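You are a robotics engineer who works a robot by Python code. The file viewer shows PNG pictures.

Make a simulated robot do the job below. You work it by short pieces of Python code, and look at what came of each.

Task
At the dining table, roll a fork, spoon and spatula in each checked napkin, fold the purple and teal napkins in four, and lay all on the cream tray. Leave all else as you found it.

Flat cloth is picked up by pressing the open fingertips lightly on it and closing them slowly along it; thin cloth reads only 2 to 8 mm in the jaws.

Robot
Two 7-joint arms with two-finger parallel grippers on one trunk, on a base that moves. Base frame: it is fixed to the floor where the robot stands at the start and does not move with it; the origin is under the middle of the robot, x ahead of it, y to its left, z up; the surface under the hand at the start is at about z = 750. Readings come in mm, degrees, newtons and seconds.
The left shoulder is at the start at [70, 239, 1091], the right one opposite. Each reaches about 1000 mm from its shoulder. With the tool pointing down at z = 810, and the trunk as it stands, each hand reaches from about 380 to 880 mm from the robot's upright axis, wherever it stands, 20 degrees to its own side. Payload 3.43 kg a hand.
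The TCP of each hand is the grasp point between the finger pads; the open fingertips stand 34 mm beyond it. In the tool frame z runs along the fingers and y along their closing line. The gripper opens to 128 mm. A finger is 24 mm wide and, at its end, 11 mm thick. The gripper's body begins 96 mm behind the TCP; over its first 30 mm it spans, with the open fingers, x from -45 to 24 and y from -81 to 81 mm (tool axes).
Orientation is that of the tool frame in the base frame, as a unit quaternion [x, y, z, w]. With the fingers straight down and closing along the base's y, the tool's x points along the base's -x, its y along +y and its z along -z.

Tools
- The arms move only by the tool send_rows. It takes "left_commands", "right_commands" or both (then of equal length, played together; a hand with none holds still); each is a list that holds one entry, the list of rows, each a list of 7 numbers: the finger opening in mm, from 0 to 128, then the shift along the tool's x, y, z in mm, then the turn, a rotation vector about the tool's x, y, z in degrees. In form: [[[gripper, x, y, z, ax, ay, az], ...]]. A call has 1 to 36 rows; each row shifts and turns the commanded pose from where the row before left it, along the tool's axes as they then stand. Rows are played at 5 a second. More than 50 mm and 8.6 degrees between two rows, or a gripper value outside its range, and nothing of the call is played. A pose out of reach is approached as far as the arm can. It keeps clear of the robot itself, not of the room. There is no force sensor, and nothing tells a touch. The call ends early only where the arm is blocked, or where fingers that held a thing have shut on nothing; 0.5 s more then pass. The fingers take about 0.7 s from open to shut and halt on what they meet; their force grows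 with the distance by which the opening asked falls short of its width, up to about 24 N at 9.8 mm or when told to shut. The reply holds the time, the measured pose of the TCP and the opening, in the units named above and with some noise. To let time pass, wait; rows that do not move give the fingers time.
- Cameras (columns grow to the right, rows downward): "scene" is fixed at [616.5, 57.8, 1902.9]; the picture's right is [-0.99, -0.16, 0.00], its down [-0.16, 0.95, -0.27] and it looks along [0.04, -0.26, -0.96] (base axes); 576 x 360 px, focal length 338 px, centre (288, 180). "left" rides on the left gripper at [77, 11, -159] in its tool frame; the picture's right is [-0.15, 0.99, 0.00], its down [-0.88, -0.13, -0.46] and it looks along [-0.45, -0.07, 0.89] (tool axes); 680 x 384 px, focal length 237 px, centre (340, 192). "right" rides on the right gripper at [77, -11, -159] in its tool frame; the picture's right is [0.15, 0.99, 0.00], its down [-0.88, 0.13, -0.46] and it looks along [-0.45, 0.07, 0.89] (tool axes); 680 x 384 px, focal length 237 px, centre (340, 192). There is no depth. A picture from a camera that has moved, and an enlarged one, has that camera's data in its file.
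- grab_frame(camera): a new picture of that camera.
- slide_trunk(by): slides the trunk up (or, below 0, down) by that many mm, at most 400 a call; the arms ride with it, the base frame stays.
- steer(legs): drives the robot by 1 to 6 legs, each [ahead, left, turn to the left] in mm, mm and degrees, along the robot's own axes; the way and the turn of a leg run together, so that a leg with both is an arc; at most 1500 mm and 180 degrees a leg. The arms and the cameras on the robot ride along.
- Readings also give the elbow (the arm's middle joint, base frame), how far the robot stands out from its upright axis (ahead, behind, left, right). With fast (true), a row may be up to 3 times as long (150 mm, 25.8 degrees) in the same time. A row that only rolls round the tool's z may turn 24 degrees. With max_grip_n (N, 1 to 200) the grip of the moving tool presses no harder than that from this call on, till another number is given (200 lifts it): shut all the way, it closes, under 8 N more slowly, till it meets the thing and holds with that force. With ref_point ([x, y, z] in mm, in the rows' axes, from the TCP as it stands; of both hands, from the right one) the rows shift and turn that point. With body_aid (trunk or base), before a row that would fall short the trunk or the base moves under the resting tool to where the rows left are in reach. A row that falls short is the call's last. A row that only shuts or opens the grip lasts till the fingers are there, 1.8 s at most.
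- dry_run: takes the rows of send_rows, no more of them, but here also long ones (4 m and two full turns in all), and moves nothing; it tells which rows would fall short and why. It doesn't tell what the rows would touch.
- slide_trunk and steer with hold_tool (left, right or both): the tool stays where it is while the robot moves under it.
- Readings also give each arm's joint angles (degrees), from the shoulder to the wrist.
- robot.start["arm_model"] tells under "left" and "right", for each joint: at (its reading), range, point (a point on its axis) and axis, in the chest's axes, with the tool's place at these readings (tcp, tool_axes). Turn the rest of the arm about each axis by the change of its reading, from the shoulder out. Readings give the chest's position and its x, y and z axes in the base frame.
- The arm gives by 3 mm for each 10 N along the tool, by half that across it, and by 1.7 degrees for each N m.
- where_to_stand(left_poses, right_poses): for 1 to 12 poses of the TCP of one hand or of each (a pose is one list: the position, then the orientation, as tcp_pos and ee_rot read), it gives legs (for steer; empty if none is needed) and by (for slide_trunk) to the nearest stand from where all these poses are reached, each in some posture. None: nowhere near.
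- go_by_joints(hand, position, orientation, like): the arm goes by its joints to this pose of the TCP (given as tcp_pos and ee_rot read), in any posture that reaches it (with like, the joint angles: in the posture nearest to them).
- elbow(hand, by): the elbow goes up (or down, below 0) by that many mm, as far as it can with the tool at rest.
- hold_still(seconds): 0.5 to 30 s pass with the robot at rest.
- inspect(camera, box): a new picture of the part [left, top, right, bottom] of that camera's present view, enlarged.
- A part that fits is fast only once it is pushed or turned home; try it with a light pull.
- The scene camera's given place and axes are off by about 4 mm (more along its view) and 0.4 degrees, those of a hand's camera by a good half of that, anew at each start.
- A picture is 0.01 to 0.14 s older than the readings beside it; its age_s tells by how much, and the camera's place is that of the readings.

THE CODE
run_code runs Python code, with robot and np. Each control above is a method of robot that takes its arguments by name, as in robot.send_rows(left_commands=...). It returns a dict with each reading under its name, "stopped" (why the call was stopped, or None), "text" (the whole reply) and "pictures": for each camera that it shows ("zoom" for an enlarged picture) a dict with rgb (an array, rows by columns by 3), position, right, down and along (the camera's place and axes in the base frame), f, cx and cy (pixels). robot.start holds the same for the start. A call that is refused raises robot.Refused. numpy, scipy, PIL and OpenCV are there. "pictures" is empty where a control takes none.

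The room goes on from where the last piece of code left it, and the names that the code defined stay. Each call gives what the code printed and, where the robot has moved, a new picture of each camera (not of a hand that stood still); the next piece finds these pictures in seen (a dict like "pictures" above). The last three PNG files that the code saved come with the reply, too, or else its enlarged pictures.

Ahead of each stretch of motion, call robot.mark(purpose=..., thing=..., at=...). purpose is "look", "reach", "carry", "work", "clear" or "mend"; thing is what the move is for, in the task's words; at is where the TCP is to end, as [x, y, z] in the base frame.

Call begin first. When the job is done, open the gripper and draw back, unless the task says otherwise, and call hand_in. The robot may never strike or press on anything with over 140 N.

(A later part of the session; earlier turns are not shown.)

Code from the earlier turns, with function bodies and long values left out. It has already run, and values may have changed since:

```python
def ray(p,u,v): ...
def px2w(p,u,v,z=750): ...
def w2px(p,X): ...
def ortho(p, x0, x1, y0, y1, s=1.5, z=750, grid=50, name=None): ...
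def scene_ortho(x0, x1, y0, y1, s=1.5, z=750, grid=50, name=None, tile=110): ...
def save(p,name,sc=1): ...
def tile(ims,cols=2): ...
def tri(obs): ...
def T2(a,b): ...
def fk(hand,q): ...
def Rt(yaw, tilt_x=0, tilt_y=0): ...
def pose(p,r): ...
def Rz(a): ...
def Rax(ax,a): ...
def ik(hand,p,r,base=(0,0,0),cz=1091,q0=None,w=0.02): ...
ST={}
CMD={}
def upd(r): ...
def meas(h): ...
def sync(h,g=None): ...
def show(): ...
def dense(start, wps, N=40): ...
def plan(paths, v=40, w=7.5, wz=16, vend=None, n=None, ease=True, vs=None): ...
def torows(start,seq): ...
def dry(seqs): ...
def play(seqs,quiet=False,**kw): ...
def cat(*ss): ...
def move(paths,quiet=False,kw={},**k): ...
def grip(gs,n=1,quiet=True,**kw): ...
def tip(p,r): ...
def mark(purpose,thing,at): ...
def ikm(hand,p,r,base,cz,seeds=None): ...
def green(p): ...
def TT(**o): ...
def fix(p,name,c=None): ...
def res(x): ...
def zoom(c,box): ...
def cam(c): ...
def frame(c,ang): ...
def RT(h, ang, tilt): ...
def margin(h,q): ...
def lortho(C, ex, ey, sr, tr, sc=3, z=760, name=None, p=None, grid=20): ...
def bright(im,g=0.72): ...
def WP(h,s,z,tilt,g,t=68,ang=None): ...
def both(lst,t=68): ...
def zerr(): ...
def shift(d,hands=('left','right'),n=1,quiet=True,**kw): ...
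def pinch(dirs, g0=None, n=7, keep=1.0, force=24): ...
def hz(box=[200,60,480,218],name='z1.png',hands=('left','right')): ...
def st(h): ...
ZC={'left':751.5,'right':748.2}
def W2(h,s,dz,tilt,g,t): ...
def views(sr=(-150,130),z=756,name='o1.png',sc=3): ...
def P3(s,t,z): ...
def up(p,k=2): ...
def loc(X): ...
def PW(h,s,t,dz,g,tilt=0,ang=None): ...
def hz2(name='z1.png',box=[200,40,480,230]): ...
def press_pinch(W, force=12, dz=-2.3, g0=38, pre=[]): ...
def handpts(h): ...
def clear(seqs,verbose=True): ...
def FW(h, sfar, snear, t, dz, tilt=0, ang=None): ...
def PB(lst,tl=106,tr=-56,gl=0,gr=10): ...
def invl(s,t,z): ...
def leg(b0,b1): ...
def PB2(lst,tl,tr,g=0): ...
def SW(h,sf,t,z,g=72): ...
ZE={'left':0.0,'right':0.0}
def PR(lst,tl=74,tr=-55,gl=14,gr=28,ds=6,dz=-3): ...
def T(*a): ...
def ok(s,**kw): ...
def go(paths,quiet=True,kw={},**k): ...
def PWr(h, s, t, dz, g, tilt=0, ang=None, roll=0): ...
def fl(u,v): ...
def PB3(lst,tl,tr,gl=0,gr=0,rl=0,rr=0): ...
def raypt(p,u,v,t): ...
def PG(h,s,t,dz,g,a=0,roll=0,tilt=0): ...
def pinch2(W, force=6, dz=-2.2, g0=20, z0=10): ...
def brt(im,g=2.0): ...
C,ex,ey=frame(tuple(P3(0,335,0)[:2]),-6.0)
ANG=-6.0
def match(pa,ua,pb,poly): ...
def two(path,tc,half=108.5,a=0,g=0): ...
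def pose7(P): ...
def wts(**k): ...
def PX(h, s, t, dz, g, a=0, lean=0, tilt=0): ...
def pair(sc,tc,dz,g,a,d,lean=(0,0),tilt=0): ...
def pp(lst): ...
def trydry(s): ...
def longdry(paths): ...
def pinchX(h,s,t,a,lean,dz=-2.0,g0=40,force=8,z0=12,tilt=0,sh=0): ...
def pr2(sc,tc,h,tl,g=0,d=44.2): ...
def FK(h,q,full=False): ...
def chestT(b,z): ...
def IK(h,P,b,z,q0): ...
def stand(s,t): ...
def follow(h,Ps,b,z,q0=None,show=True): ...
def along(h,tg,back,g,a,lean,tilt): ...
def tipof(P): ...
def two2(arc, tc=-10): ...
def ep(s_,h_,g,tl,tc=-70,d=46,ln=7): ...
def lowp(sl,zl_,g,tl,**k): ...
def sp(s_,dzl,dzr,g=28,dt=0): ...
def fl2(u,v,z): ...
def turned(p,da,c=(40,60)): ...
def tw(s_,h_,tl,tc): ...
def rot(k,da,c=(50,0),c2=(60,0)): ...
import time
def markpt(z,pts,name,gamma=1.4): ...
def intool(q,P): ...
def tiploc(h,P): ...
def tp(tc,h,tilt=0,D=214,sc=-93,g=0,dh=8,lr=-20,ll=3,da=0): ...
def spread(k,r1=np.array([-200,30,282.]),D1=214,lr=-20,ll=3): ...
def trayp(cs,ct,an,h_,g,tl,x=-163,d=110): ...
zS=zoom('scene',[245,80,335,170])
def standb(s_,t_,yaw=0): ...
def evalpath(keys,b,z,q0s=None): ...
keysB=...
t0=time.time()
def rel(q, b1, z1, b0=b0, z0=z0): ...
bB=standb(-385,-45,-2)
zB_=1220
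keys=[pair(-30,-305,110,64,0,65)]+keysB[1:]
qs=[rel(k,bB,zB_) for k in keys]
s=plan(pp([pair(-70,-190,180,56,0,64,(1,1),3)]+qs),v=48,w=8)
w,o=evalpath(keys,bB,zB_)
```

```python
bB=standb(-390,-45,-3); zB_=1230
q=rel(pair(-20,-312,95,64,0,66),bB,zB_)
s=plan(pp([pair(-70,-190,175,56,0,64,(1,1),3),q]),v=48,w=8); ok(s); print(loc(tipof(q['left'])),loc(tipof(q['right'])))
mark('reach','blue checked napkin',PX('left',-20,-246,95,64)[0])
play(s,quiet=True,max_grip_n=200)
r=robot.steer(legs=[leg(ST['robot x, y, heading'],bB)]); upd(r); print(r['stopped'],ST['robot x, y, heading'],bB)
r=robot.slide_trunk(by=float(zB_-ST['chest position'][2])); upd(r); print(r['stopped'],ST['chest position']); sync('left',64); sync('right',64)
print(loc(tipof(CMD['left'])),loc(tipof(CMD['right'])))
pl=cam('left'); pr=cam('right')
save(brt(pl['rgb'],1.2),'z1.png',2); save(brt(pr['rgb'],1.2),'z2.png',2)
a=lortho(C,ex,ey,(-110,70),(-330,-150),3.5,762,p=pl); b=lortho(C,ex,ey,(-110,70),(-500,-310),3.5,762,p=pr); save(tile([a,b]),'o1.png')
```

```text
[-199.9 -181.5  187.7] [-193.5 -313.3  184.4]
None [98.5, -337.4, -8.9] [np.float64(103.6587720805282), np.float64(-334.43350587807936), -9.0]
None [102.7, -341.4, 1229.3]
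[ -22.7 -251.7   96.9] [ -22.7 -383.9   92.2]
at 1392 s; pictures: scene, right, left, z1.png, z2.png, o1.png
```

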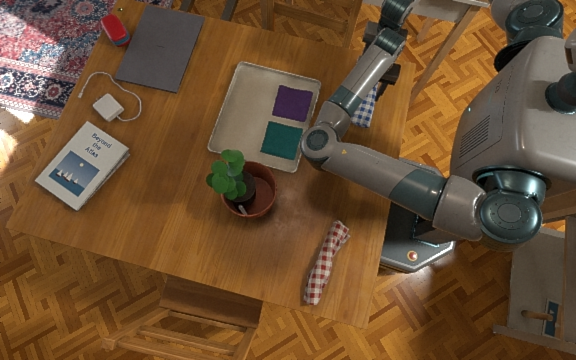

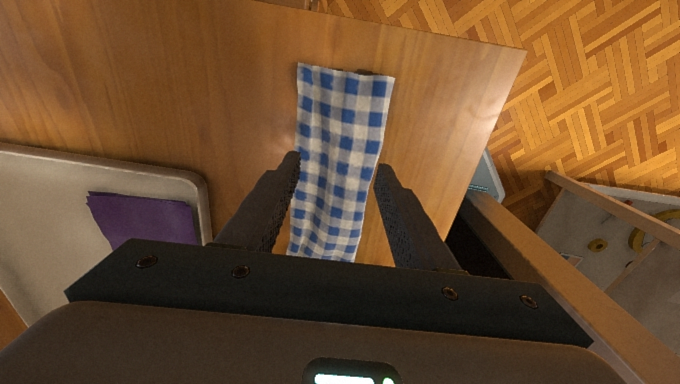

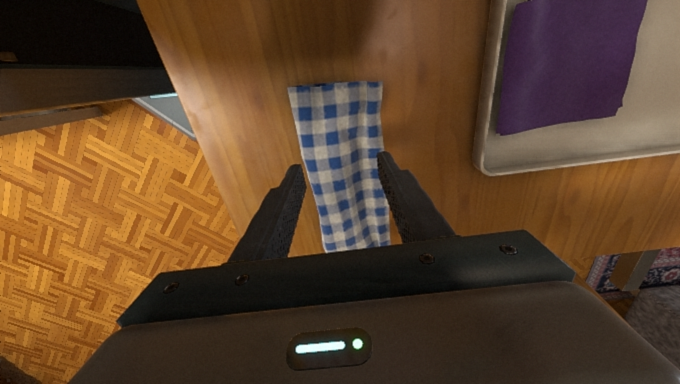

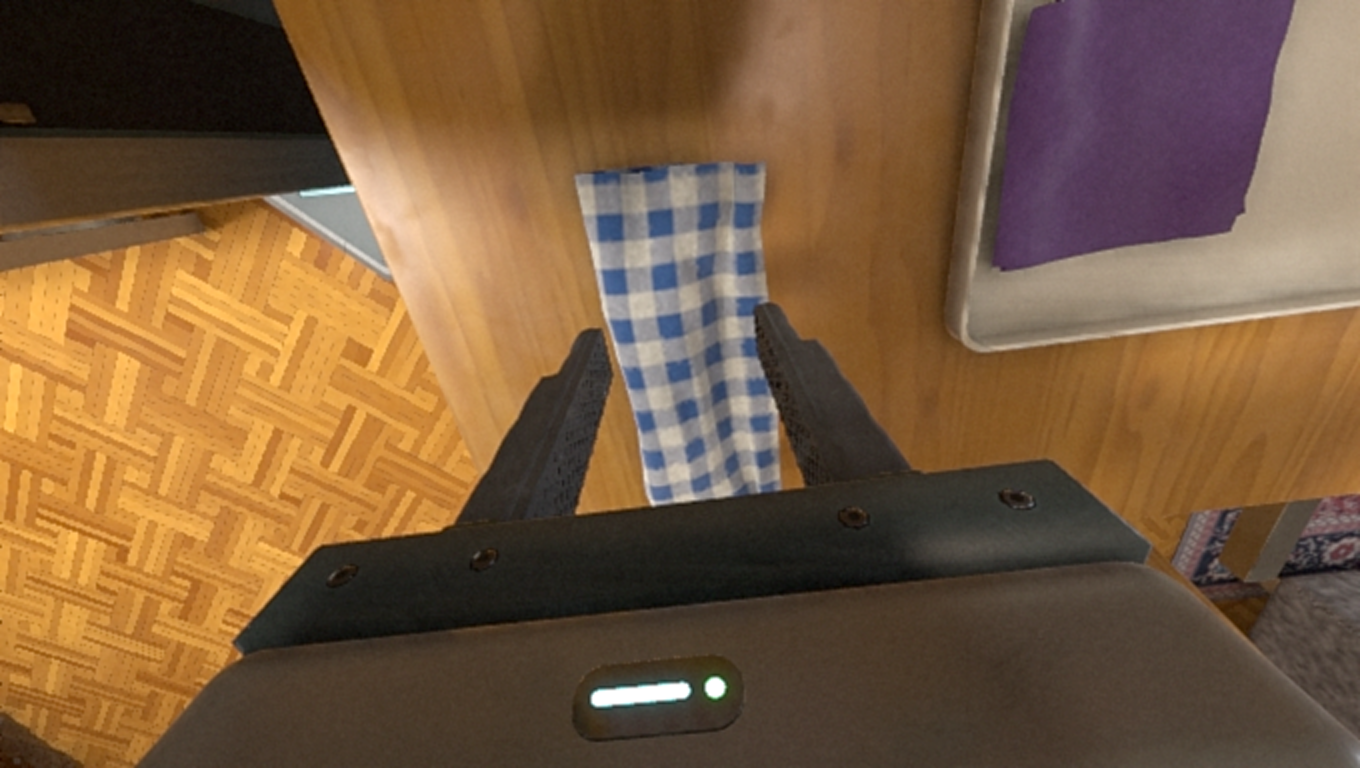

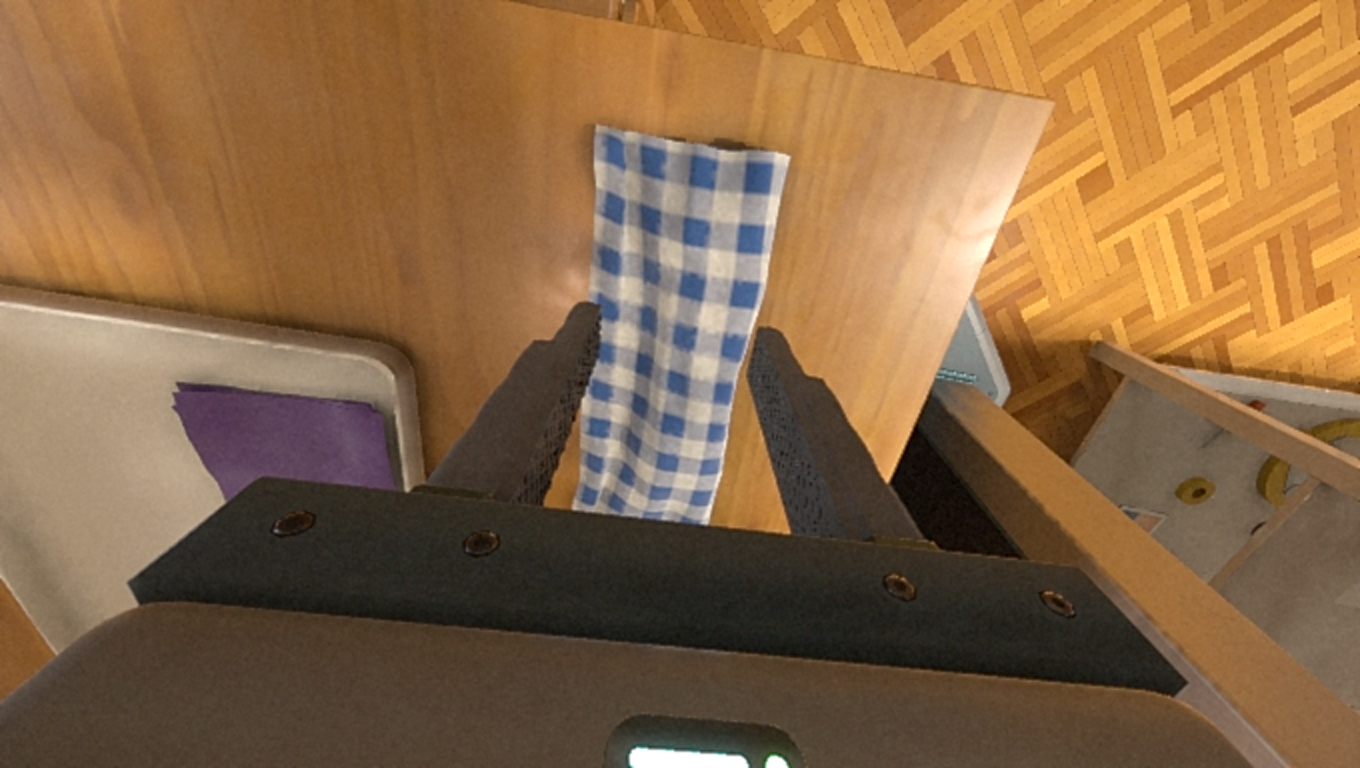

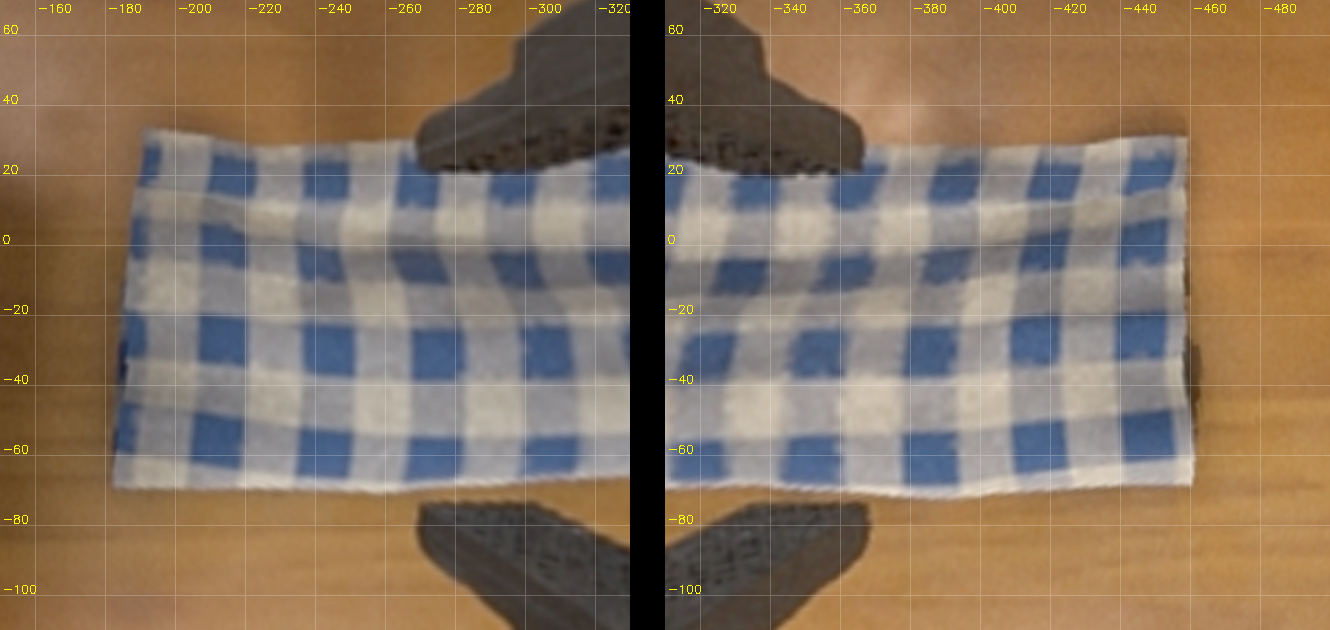

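```python
SB=-41; TB=-321; DB=63
s=plan(pp([pair(-36,TB,45,76,0,DB),pair(SB,TB,12,76,0,DB)]),vs=[22,12]); ok(s)
mark('reach','blue checked napkin',s['left'][-1][0])
play(s,quiet=True); print(zerr(),ZC,ZE)
zB=zoom('left',[230,50,450,220]); zC=zoom('right',[230,50,450,220])
save(brt(zB['rgb'],1.3),'z2.png',2); save(brt(zC['rgb'],1.3),'z3.png',2)
```

```text
{'left': (np.float64(762.8), np.float64(-0.7)), 'right': (np.float64(759.6), np.float64(-0.6))} {'left': 751.5, 'right': 748.2} {'left': 0.0, 'right': 0.0}
at 1395 s; pictures: scene, right, left, z2.png, z3.png
```

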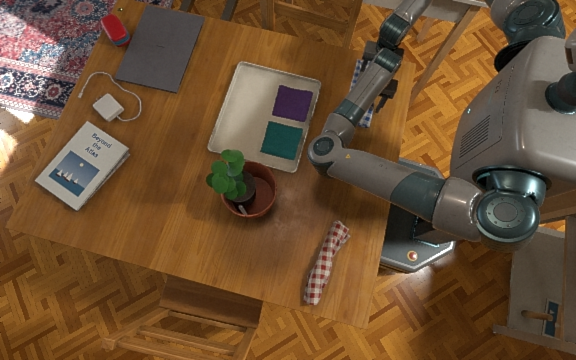

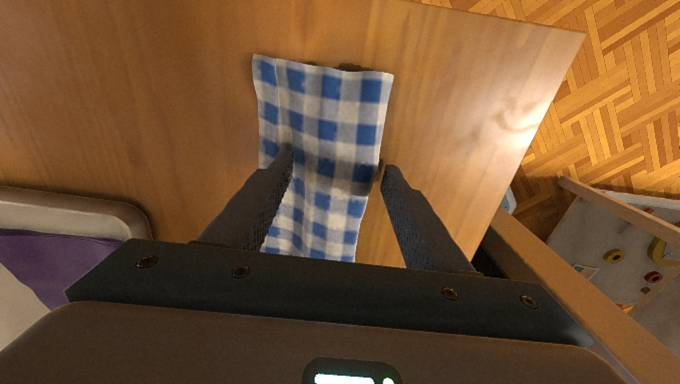

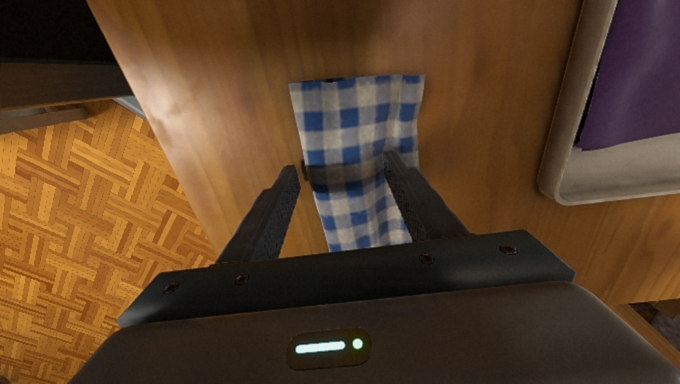

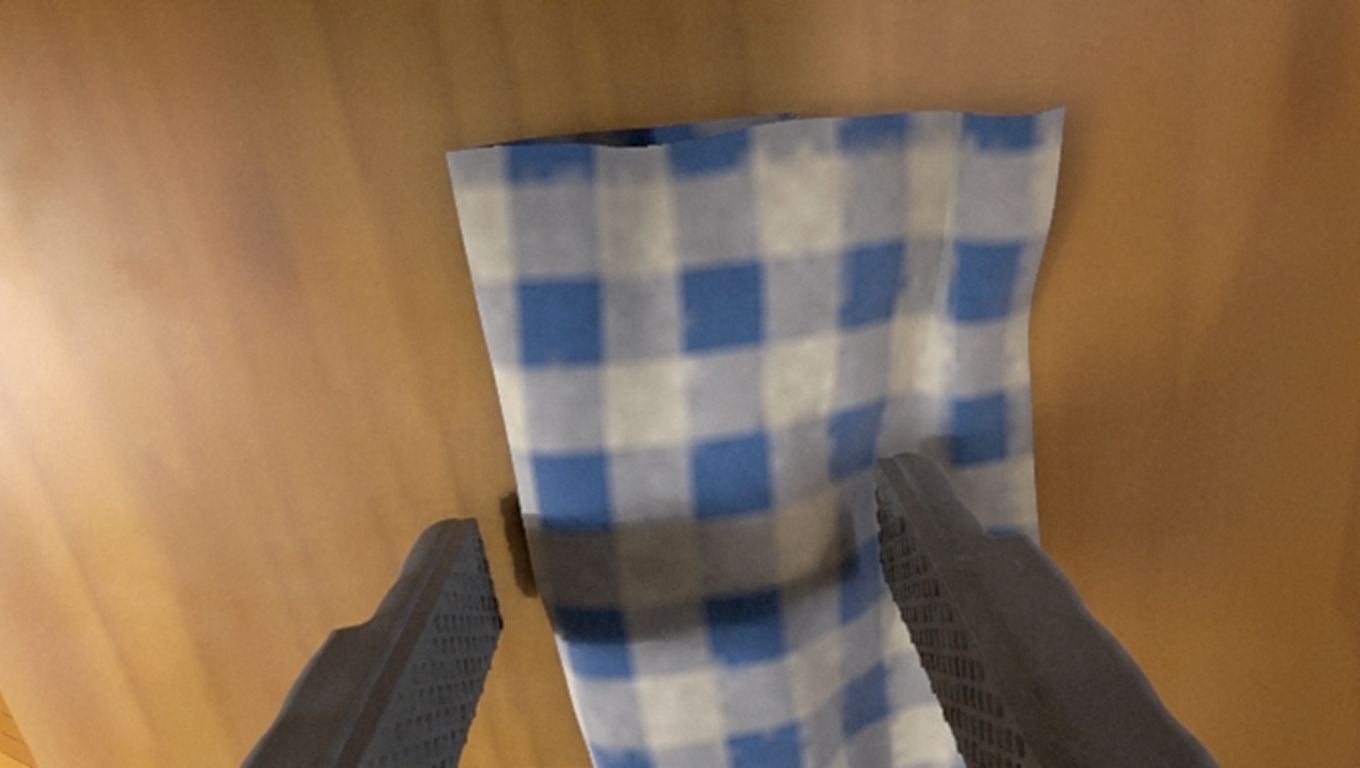

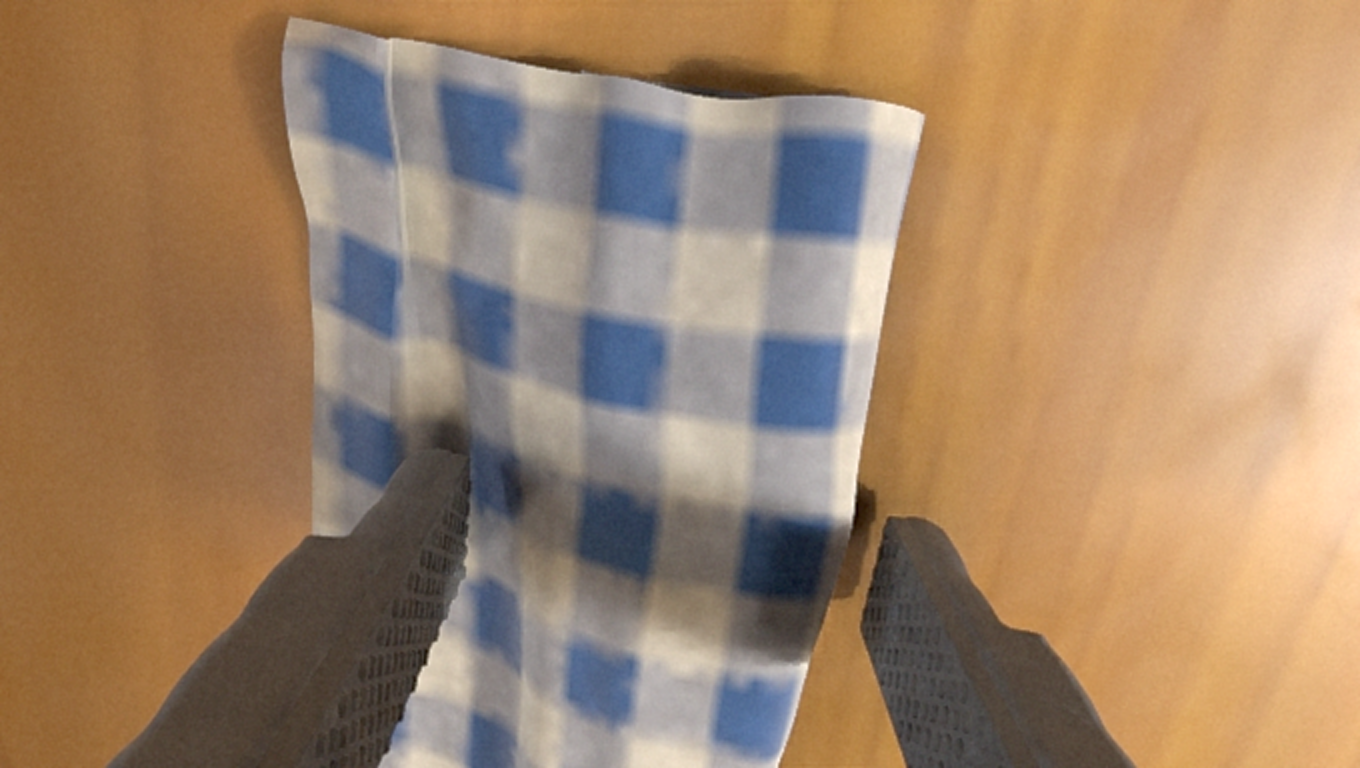

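```python
s=plan(pp([pair(SB+1,TB,2.2,76,0,DB)]),v=4); ok(s)
mark('reach','blue checked napkin',s['left'][-1][0])
play(s,quiet=True); print(zerr())
zB=zoom('left',[230,50,450,220]); zC=zoom('right',[230,50,450,220])
save(brt(zB['rgb'],1.3),'z2.png',2); save(brt(zC['rgb'],1.3),'z3.png',2)
```

```text
{'left': (np.float64(752.6), np.float64(-1.1)), 'right': (np.float64(749.9), np.float64(-0.5))}
at 1396 s; pictures: scene, right, left, z2.png, z3.png
```

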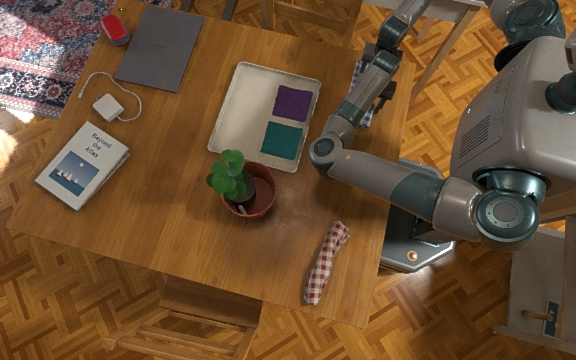

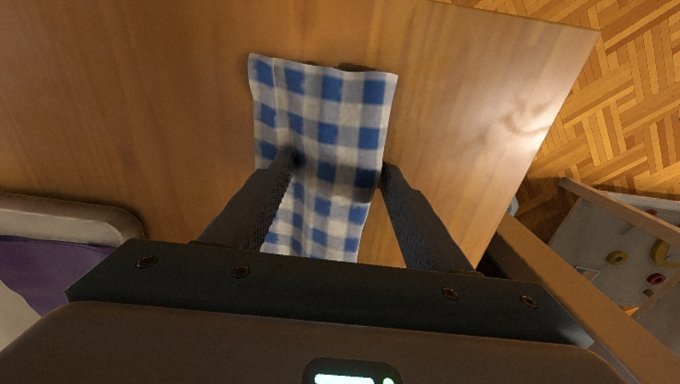

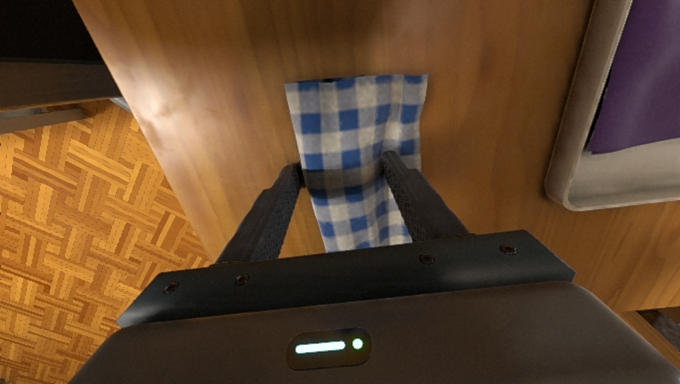

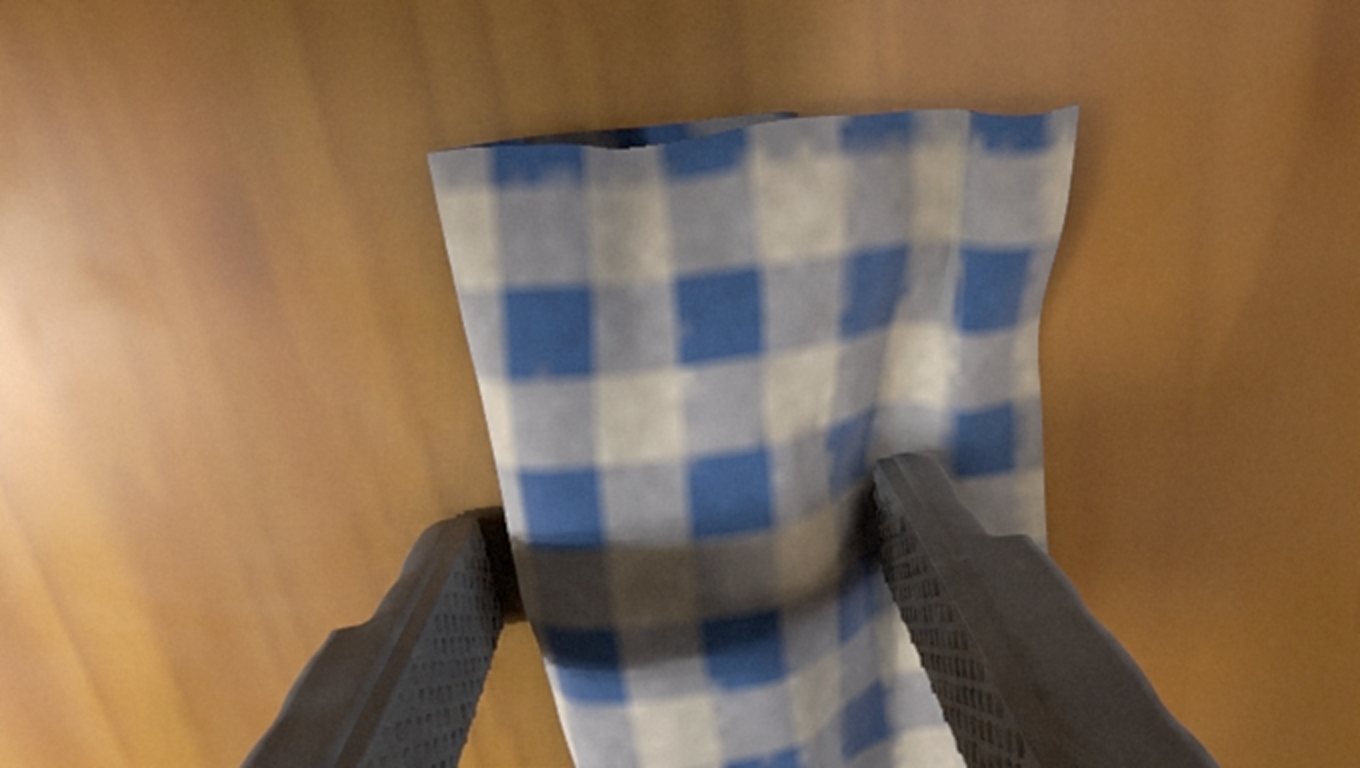

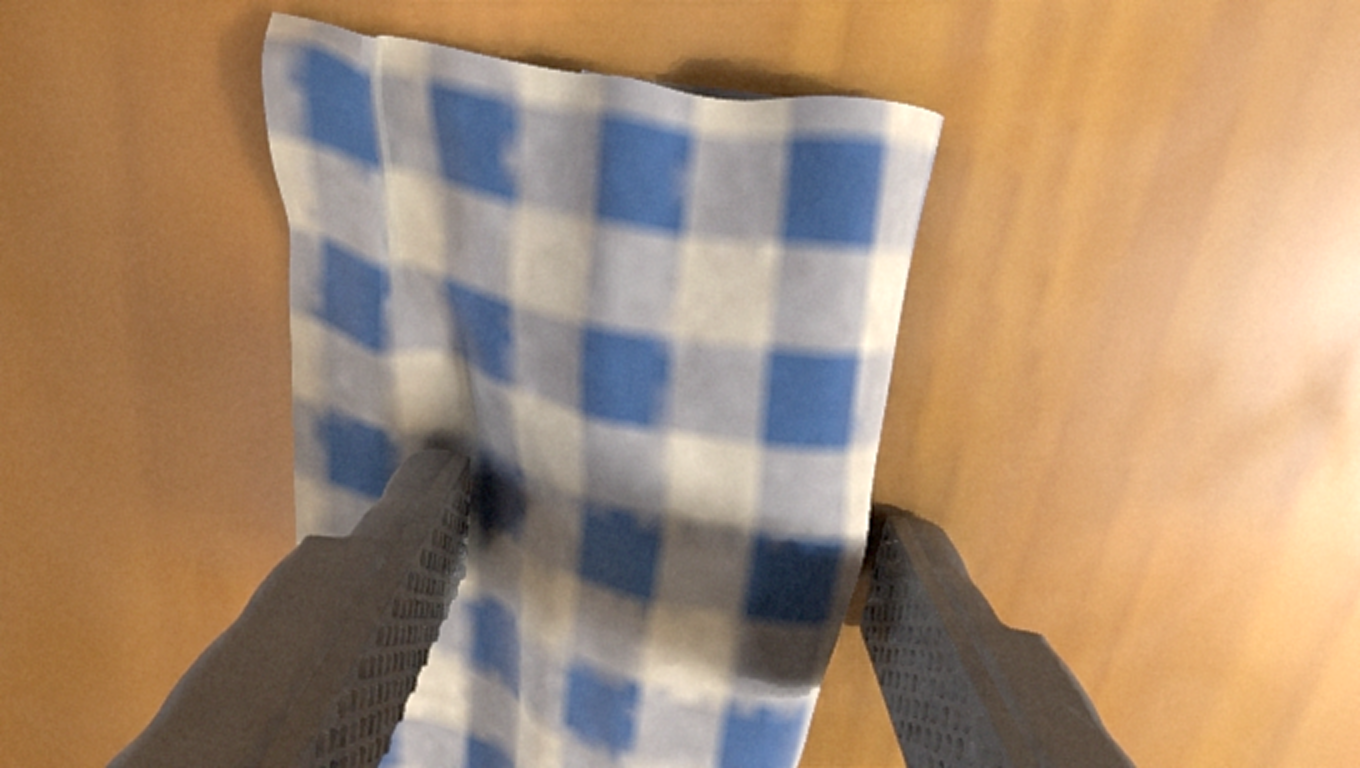

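```python
s=plan(pp([pair(SB+1,TB,(1.9,1.3),0,0,DB)]),n=1); ok(s)
play(s,quiet=True,max_grip_n=6); print(ST['left_opening'],ST['right_opening'])
for i in range(5):
    a_=(ST['left_opening'],ST['right_opening'])
    r=robot.hold_still(seconds=0.6); upd(r); print(ST['left_opening'],ST['right_opening'],zerr())
    if abs(ST['left_opening']-a_[0])<1.2 and abs(ST['right_opening']-a_[1])<1.2: break
zB=zoom('left',[230,50,450,220]); zC=zoom('right',[230,50,450,220])
save(brt(zB['rgb'],1.3),'z2.png',2); save(brt(zC['rgb'],1.3),'z3.png',2)
```

```text
31.0 36.0
29.4 35.3 {'left': (np.float64(752.6), np.float64(-0.8)), 'right': (np.float64(748.9), np.float64(-0.6))}
28.7 35.3 {'left': (np.float64(753.0), np.float64(-0.4)), 'right': (np.float64(748.9), np.float64(-0.6))}
at 1401 s; pictures: scene, right, left, z2.png, z3.png
```

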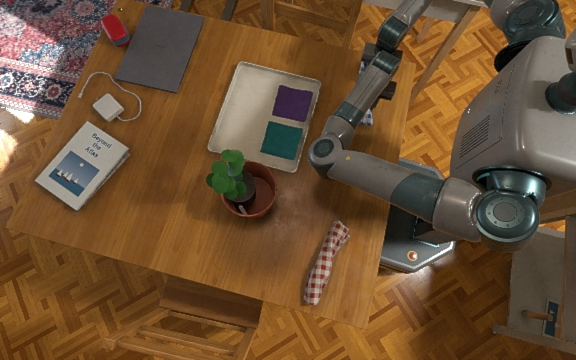

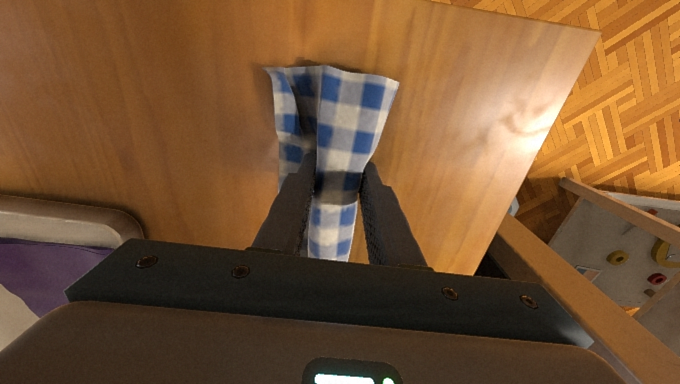

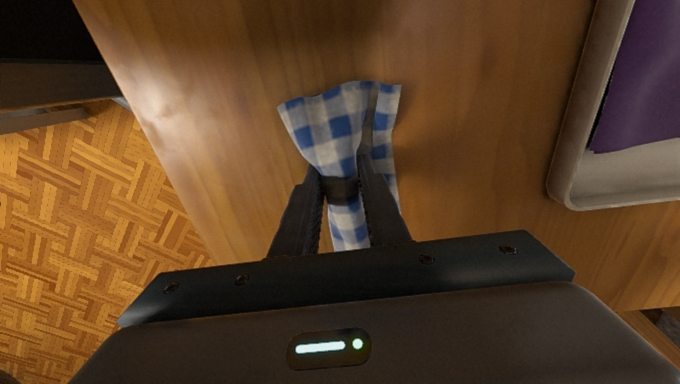

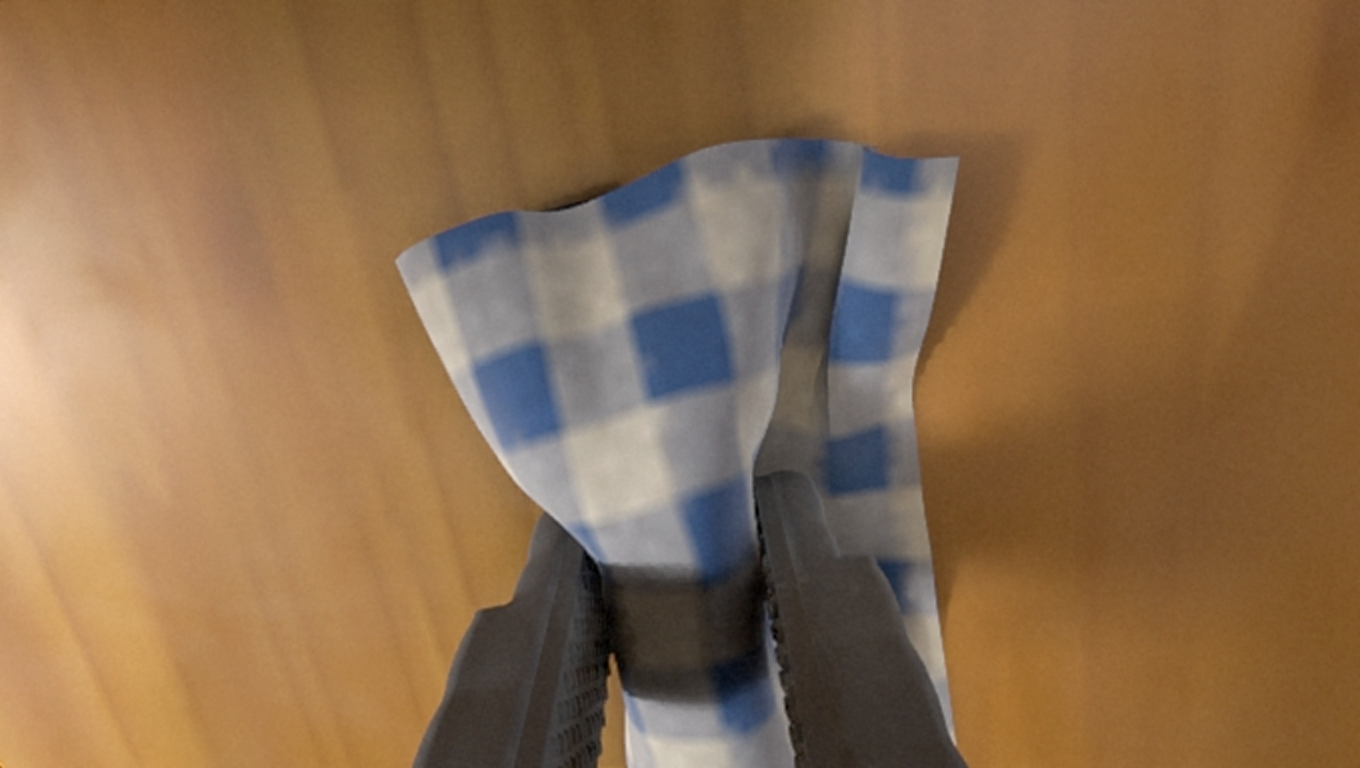

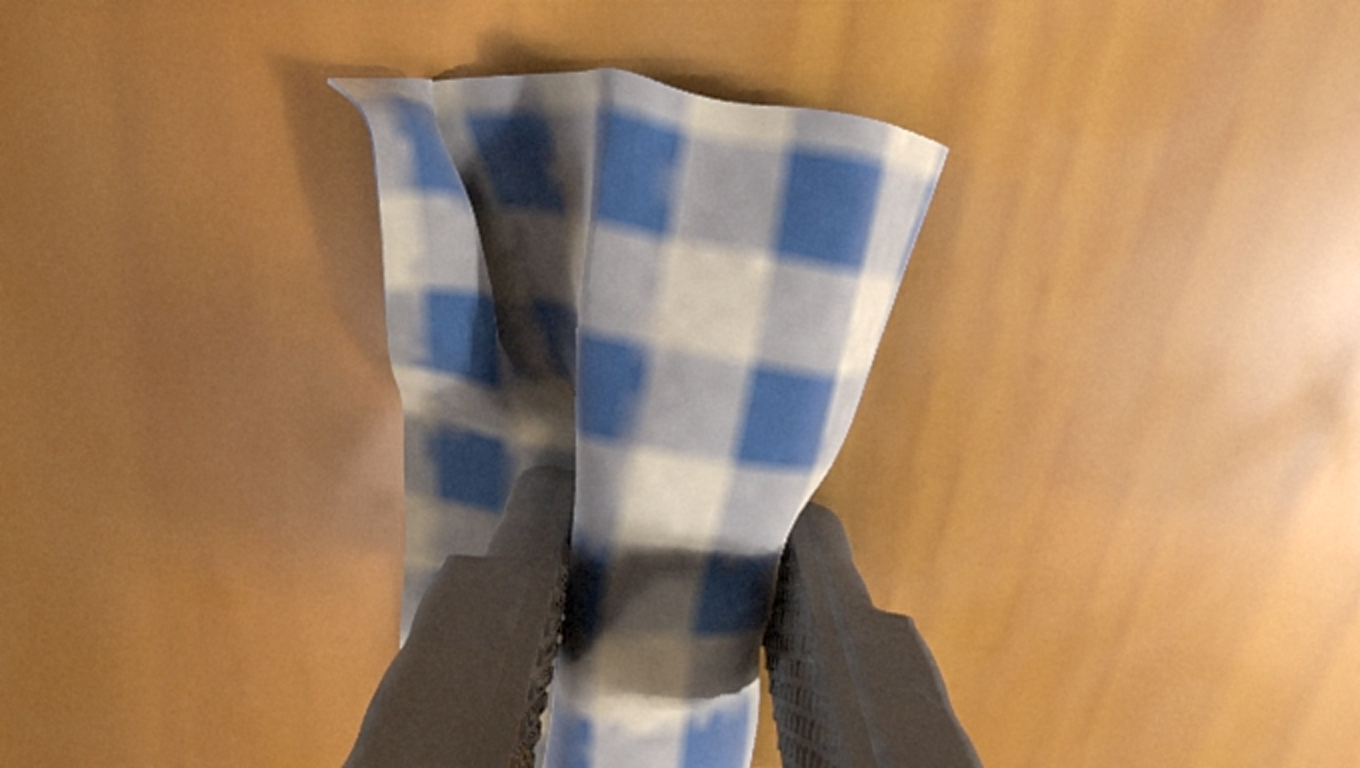

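```python
s=plan(pp([pair(SB+3,TB,(10,9.5),0,0,DB),pair(SB+10,TB+4,(30,29.5),0,0,DB)]),vs=[6,10]); ok(s)
mark('carry','blue checked napkin',s['left'][-1][0])
play(s,quiet=True); print(ST['left_opening'],ST['right_opening'],zerr())
zB=zoom('left',[230,50,450,220]); zC=zoom('right',[230,50,450,220]); zS=zoom('scene',[330,85,400,145])
save(brt(zS['rgb'],1.5),'z1.png',2); save(brt(zB['rgb'],1.3),'z2.png',2); save(brt(zC['rgb'],1.3),'z3.png',2)
```

```text
14.9 21.4 {'left': (np.float64(780.1), np.float64(-1.4)), 'right': (np.float64(777.3), np.float64(-0.4))}
at 1407 s; pictures: scene, right, left, z1.png, z2.png, z3.png
```

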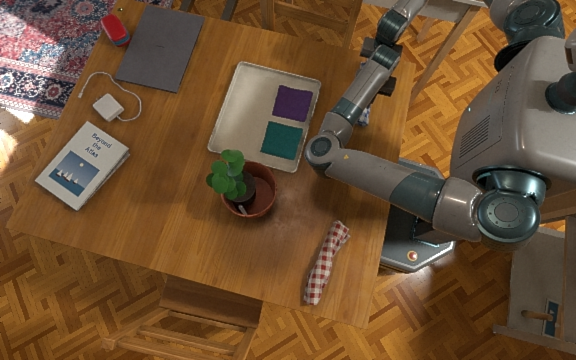

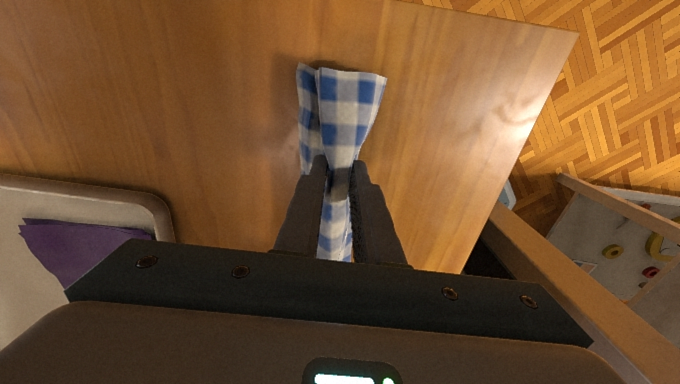

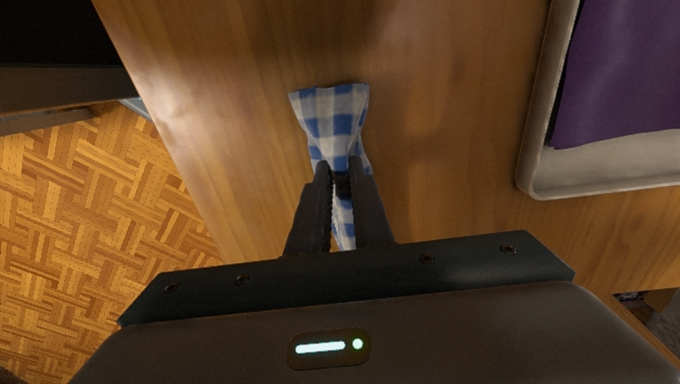

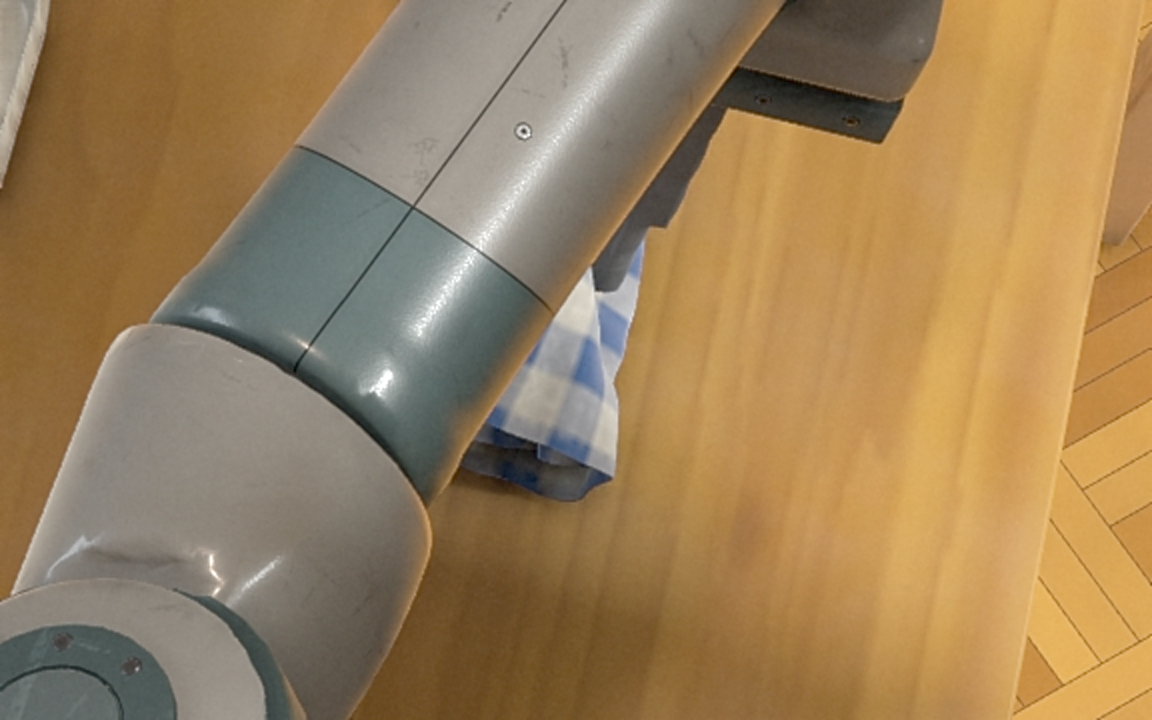

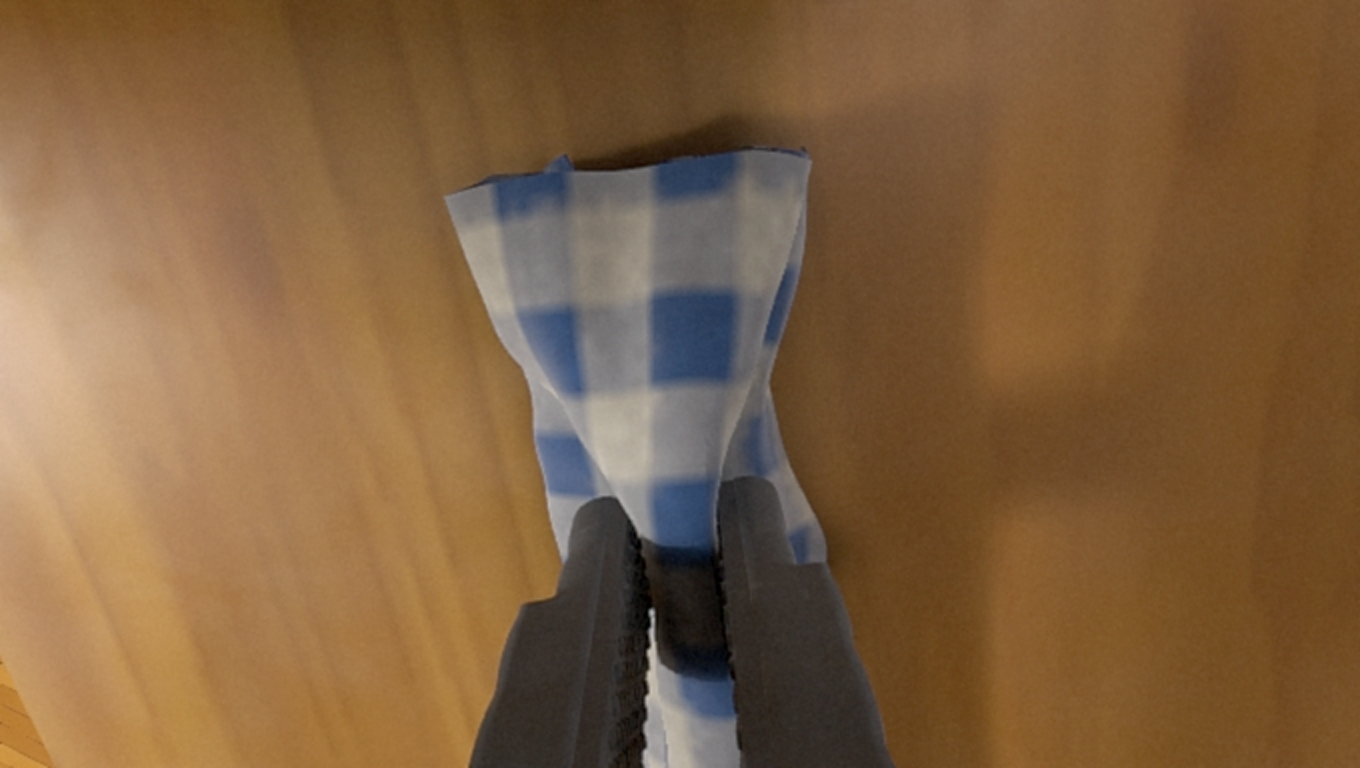

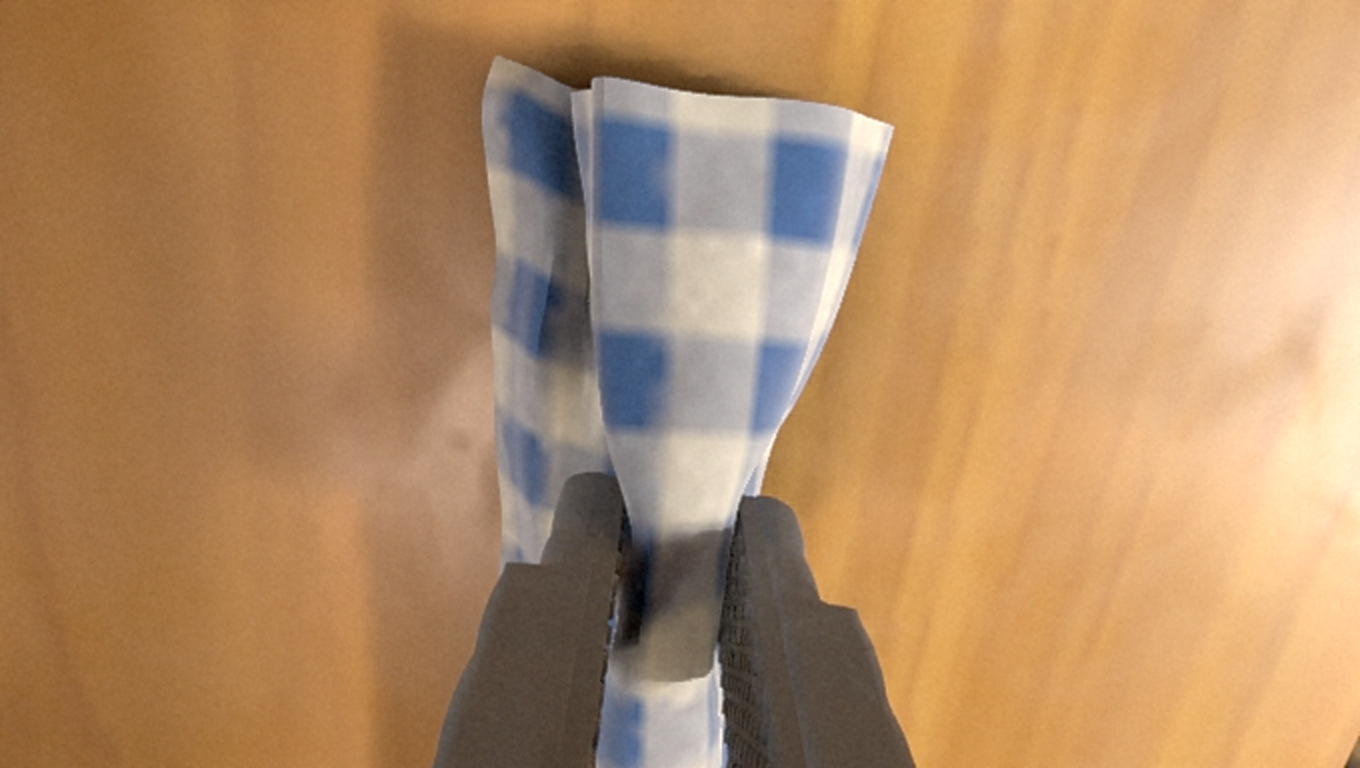

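```python
zB=zoom('left',[290,130,400,255]); zC=zoom('right',[290,130,400,262]); zS=zoom('scene',[350,105,380,132])
save(brt(zS['rgb'],1.7),'z1.png',2); save(brt(zB['rgb'],1.6),'z2.png',2); save(brt(zC['rgb'],1.6),'z3.png',2)
print(ST['time'])
```

```text
1406.4
at 1408 s; pictures: z1.png, z2.png, z3.png
```

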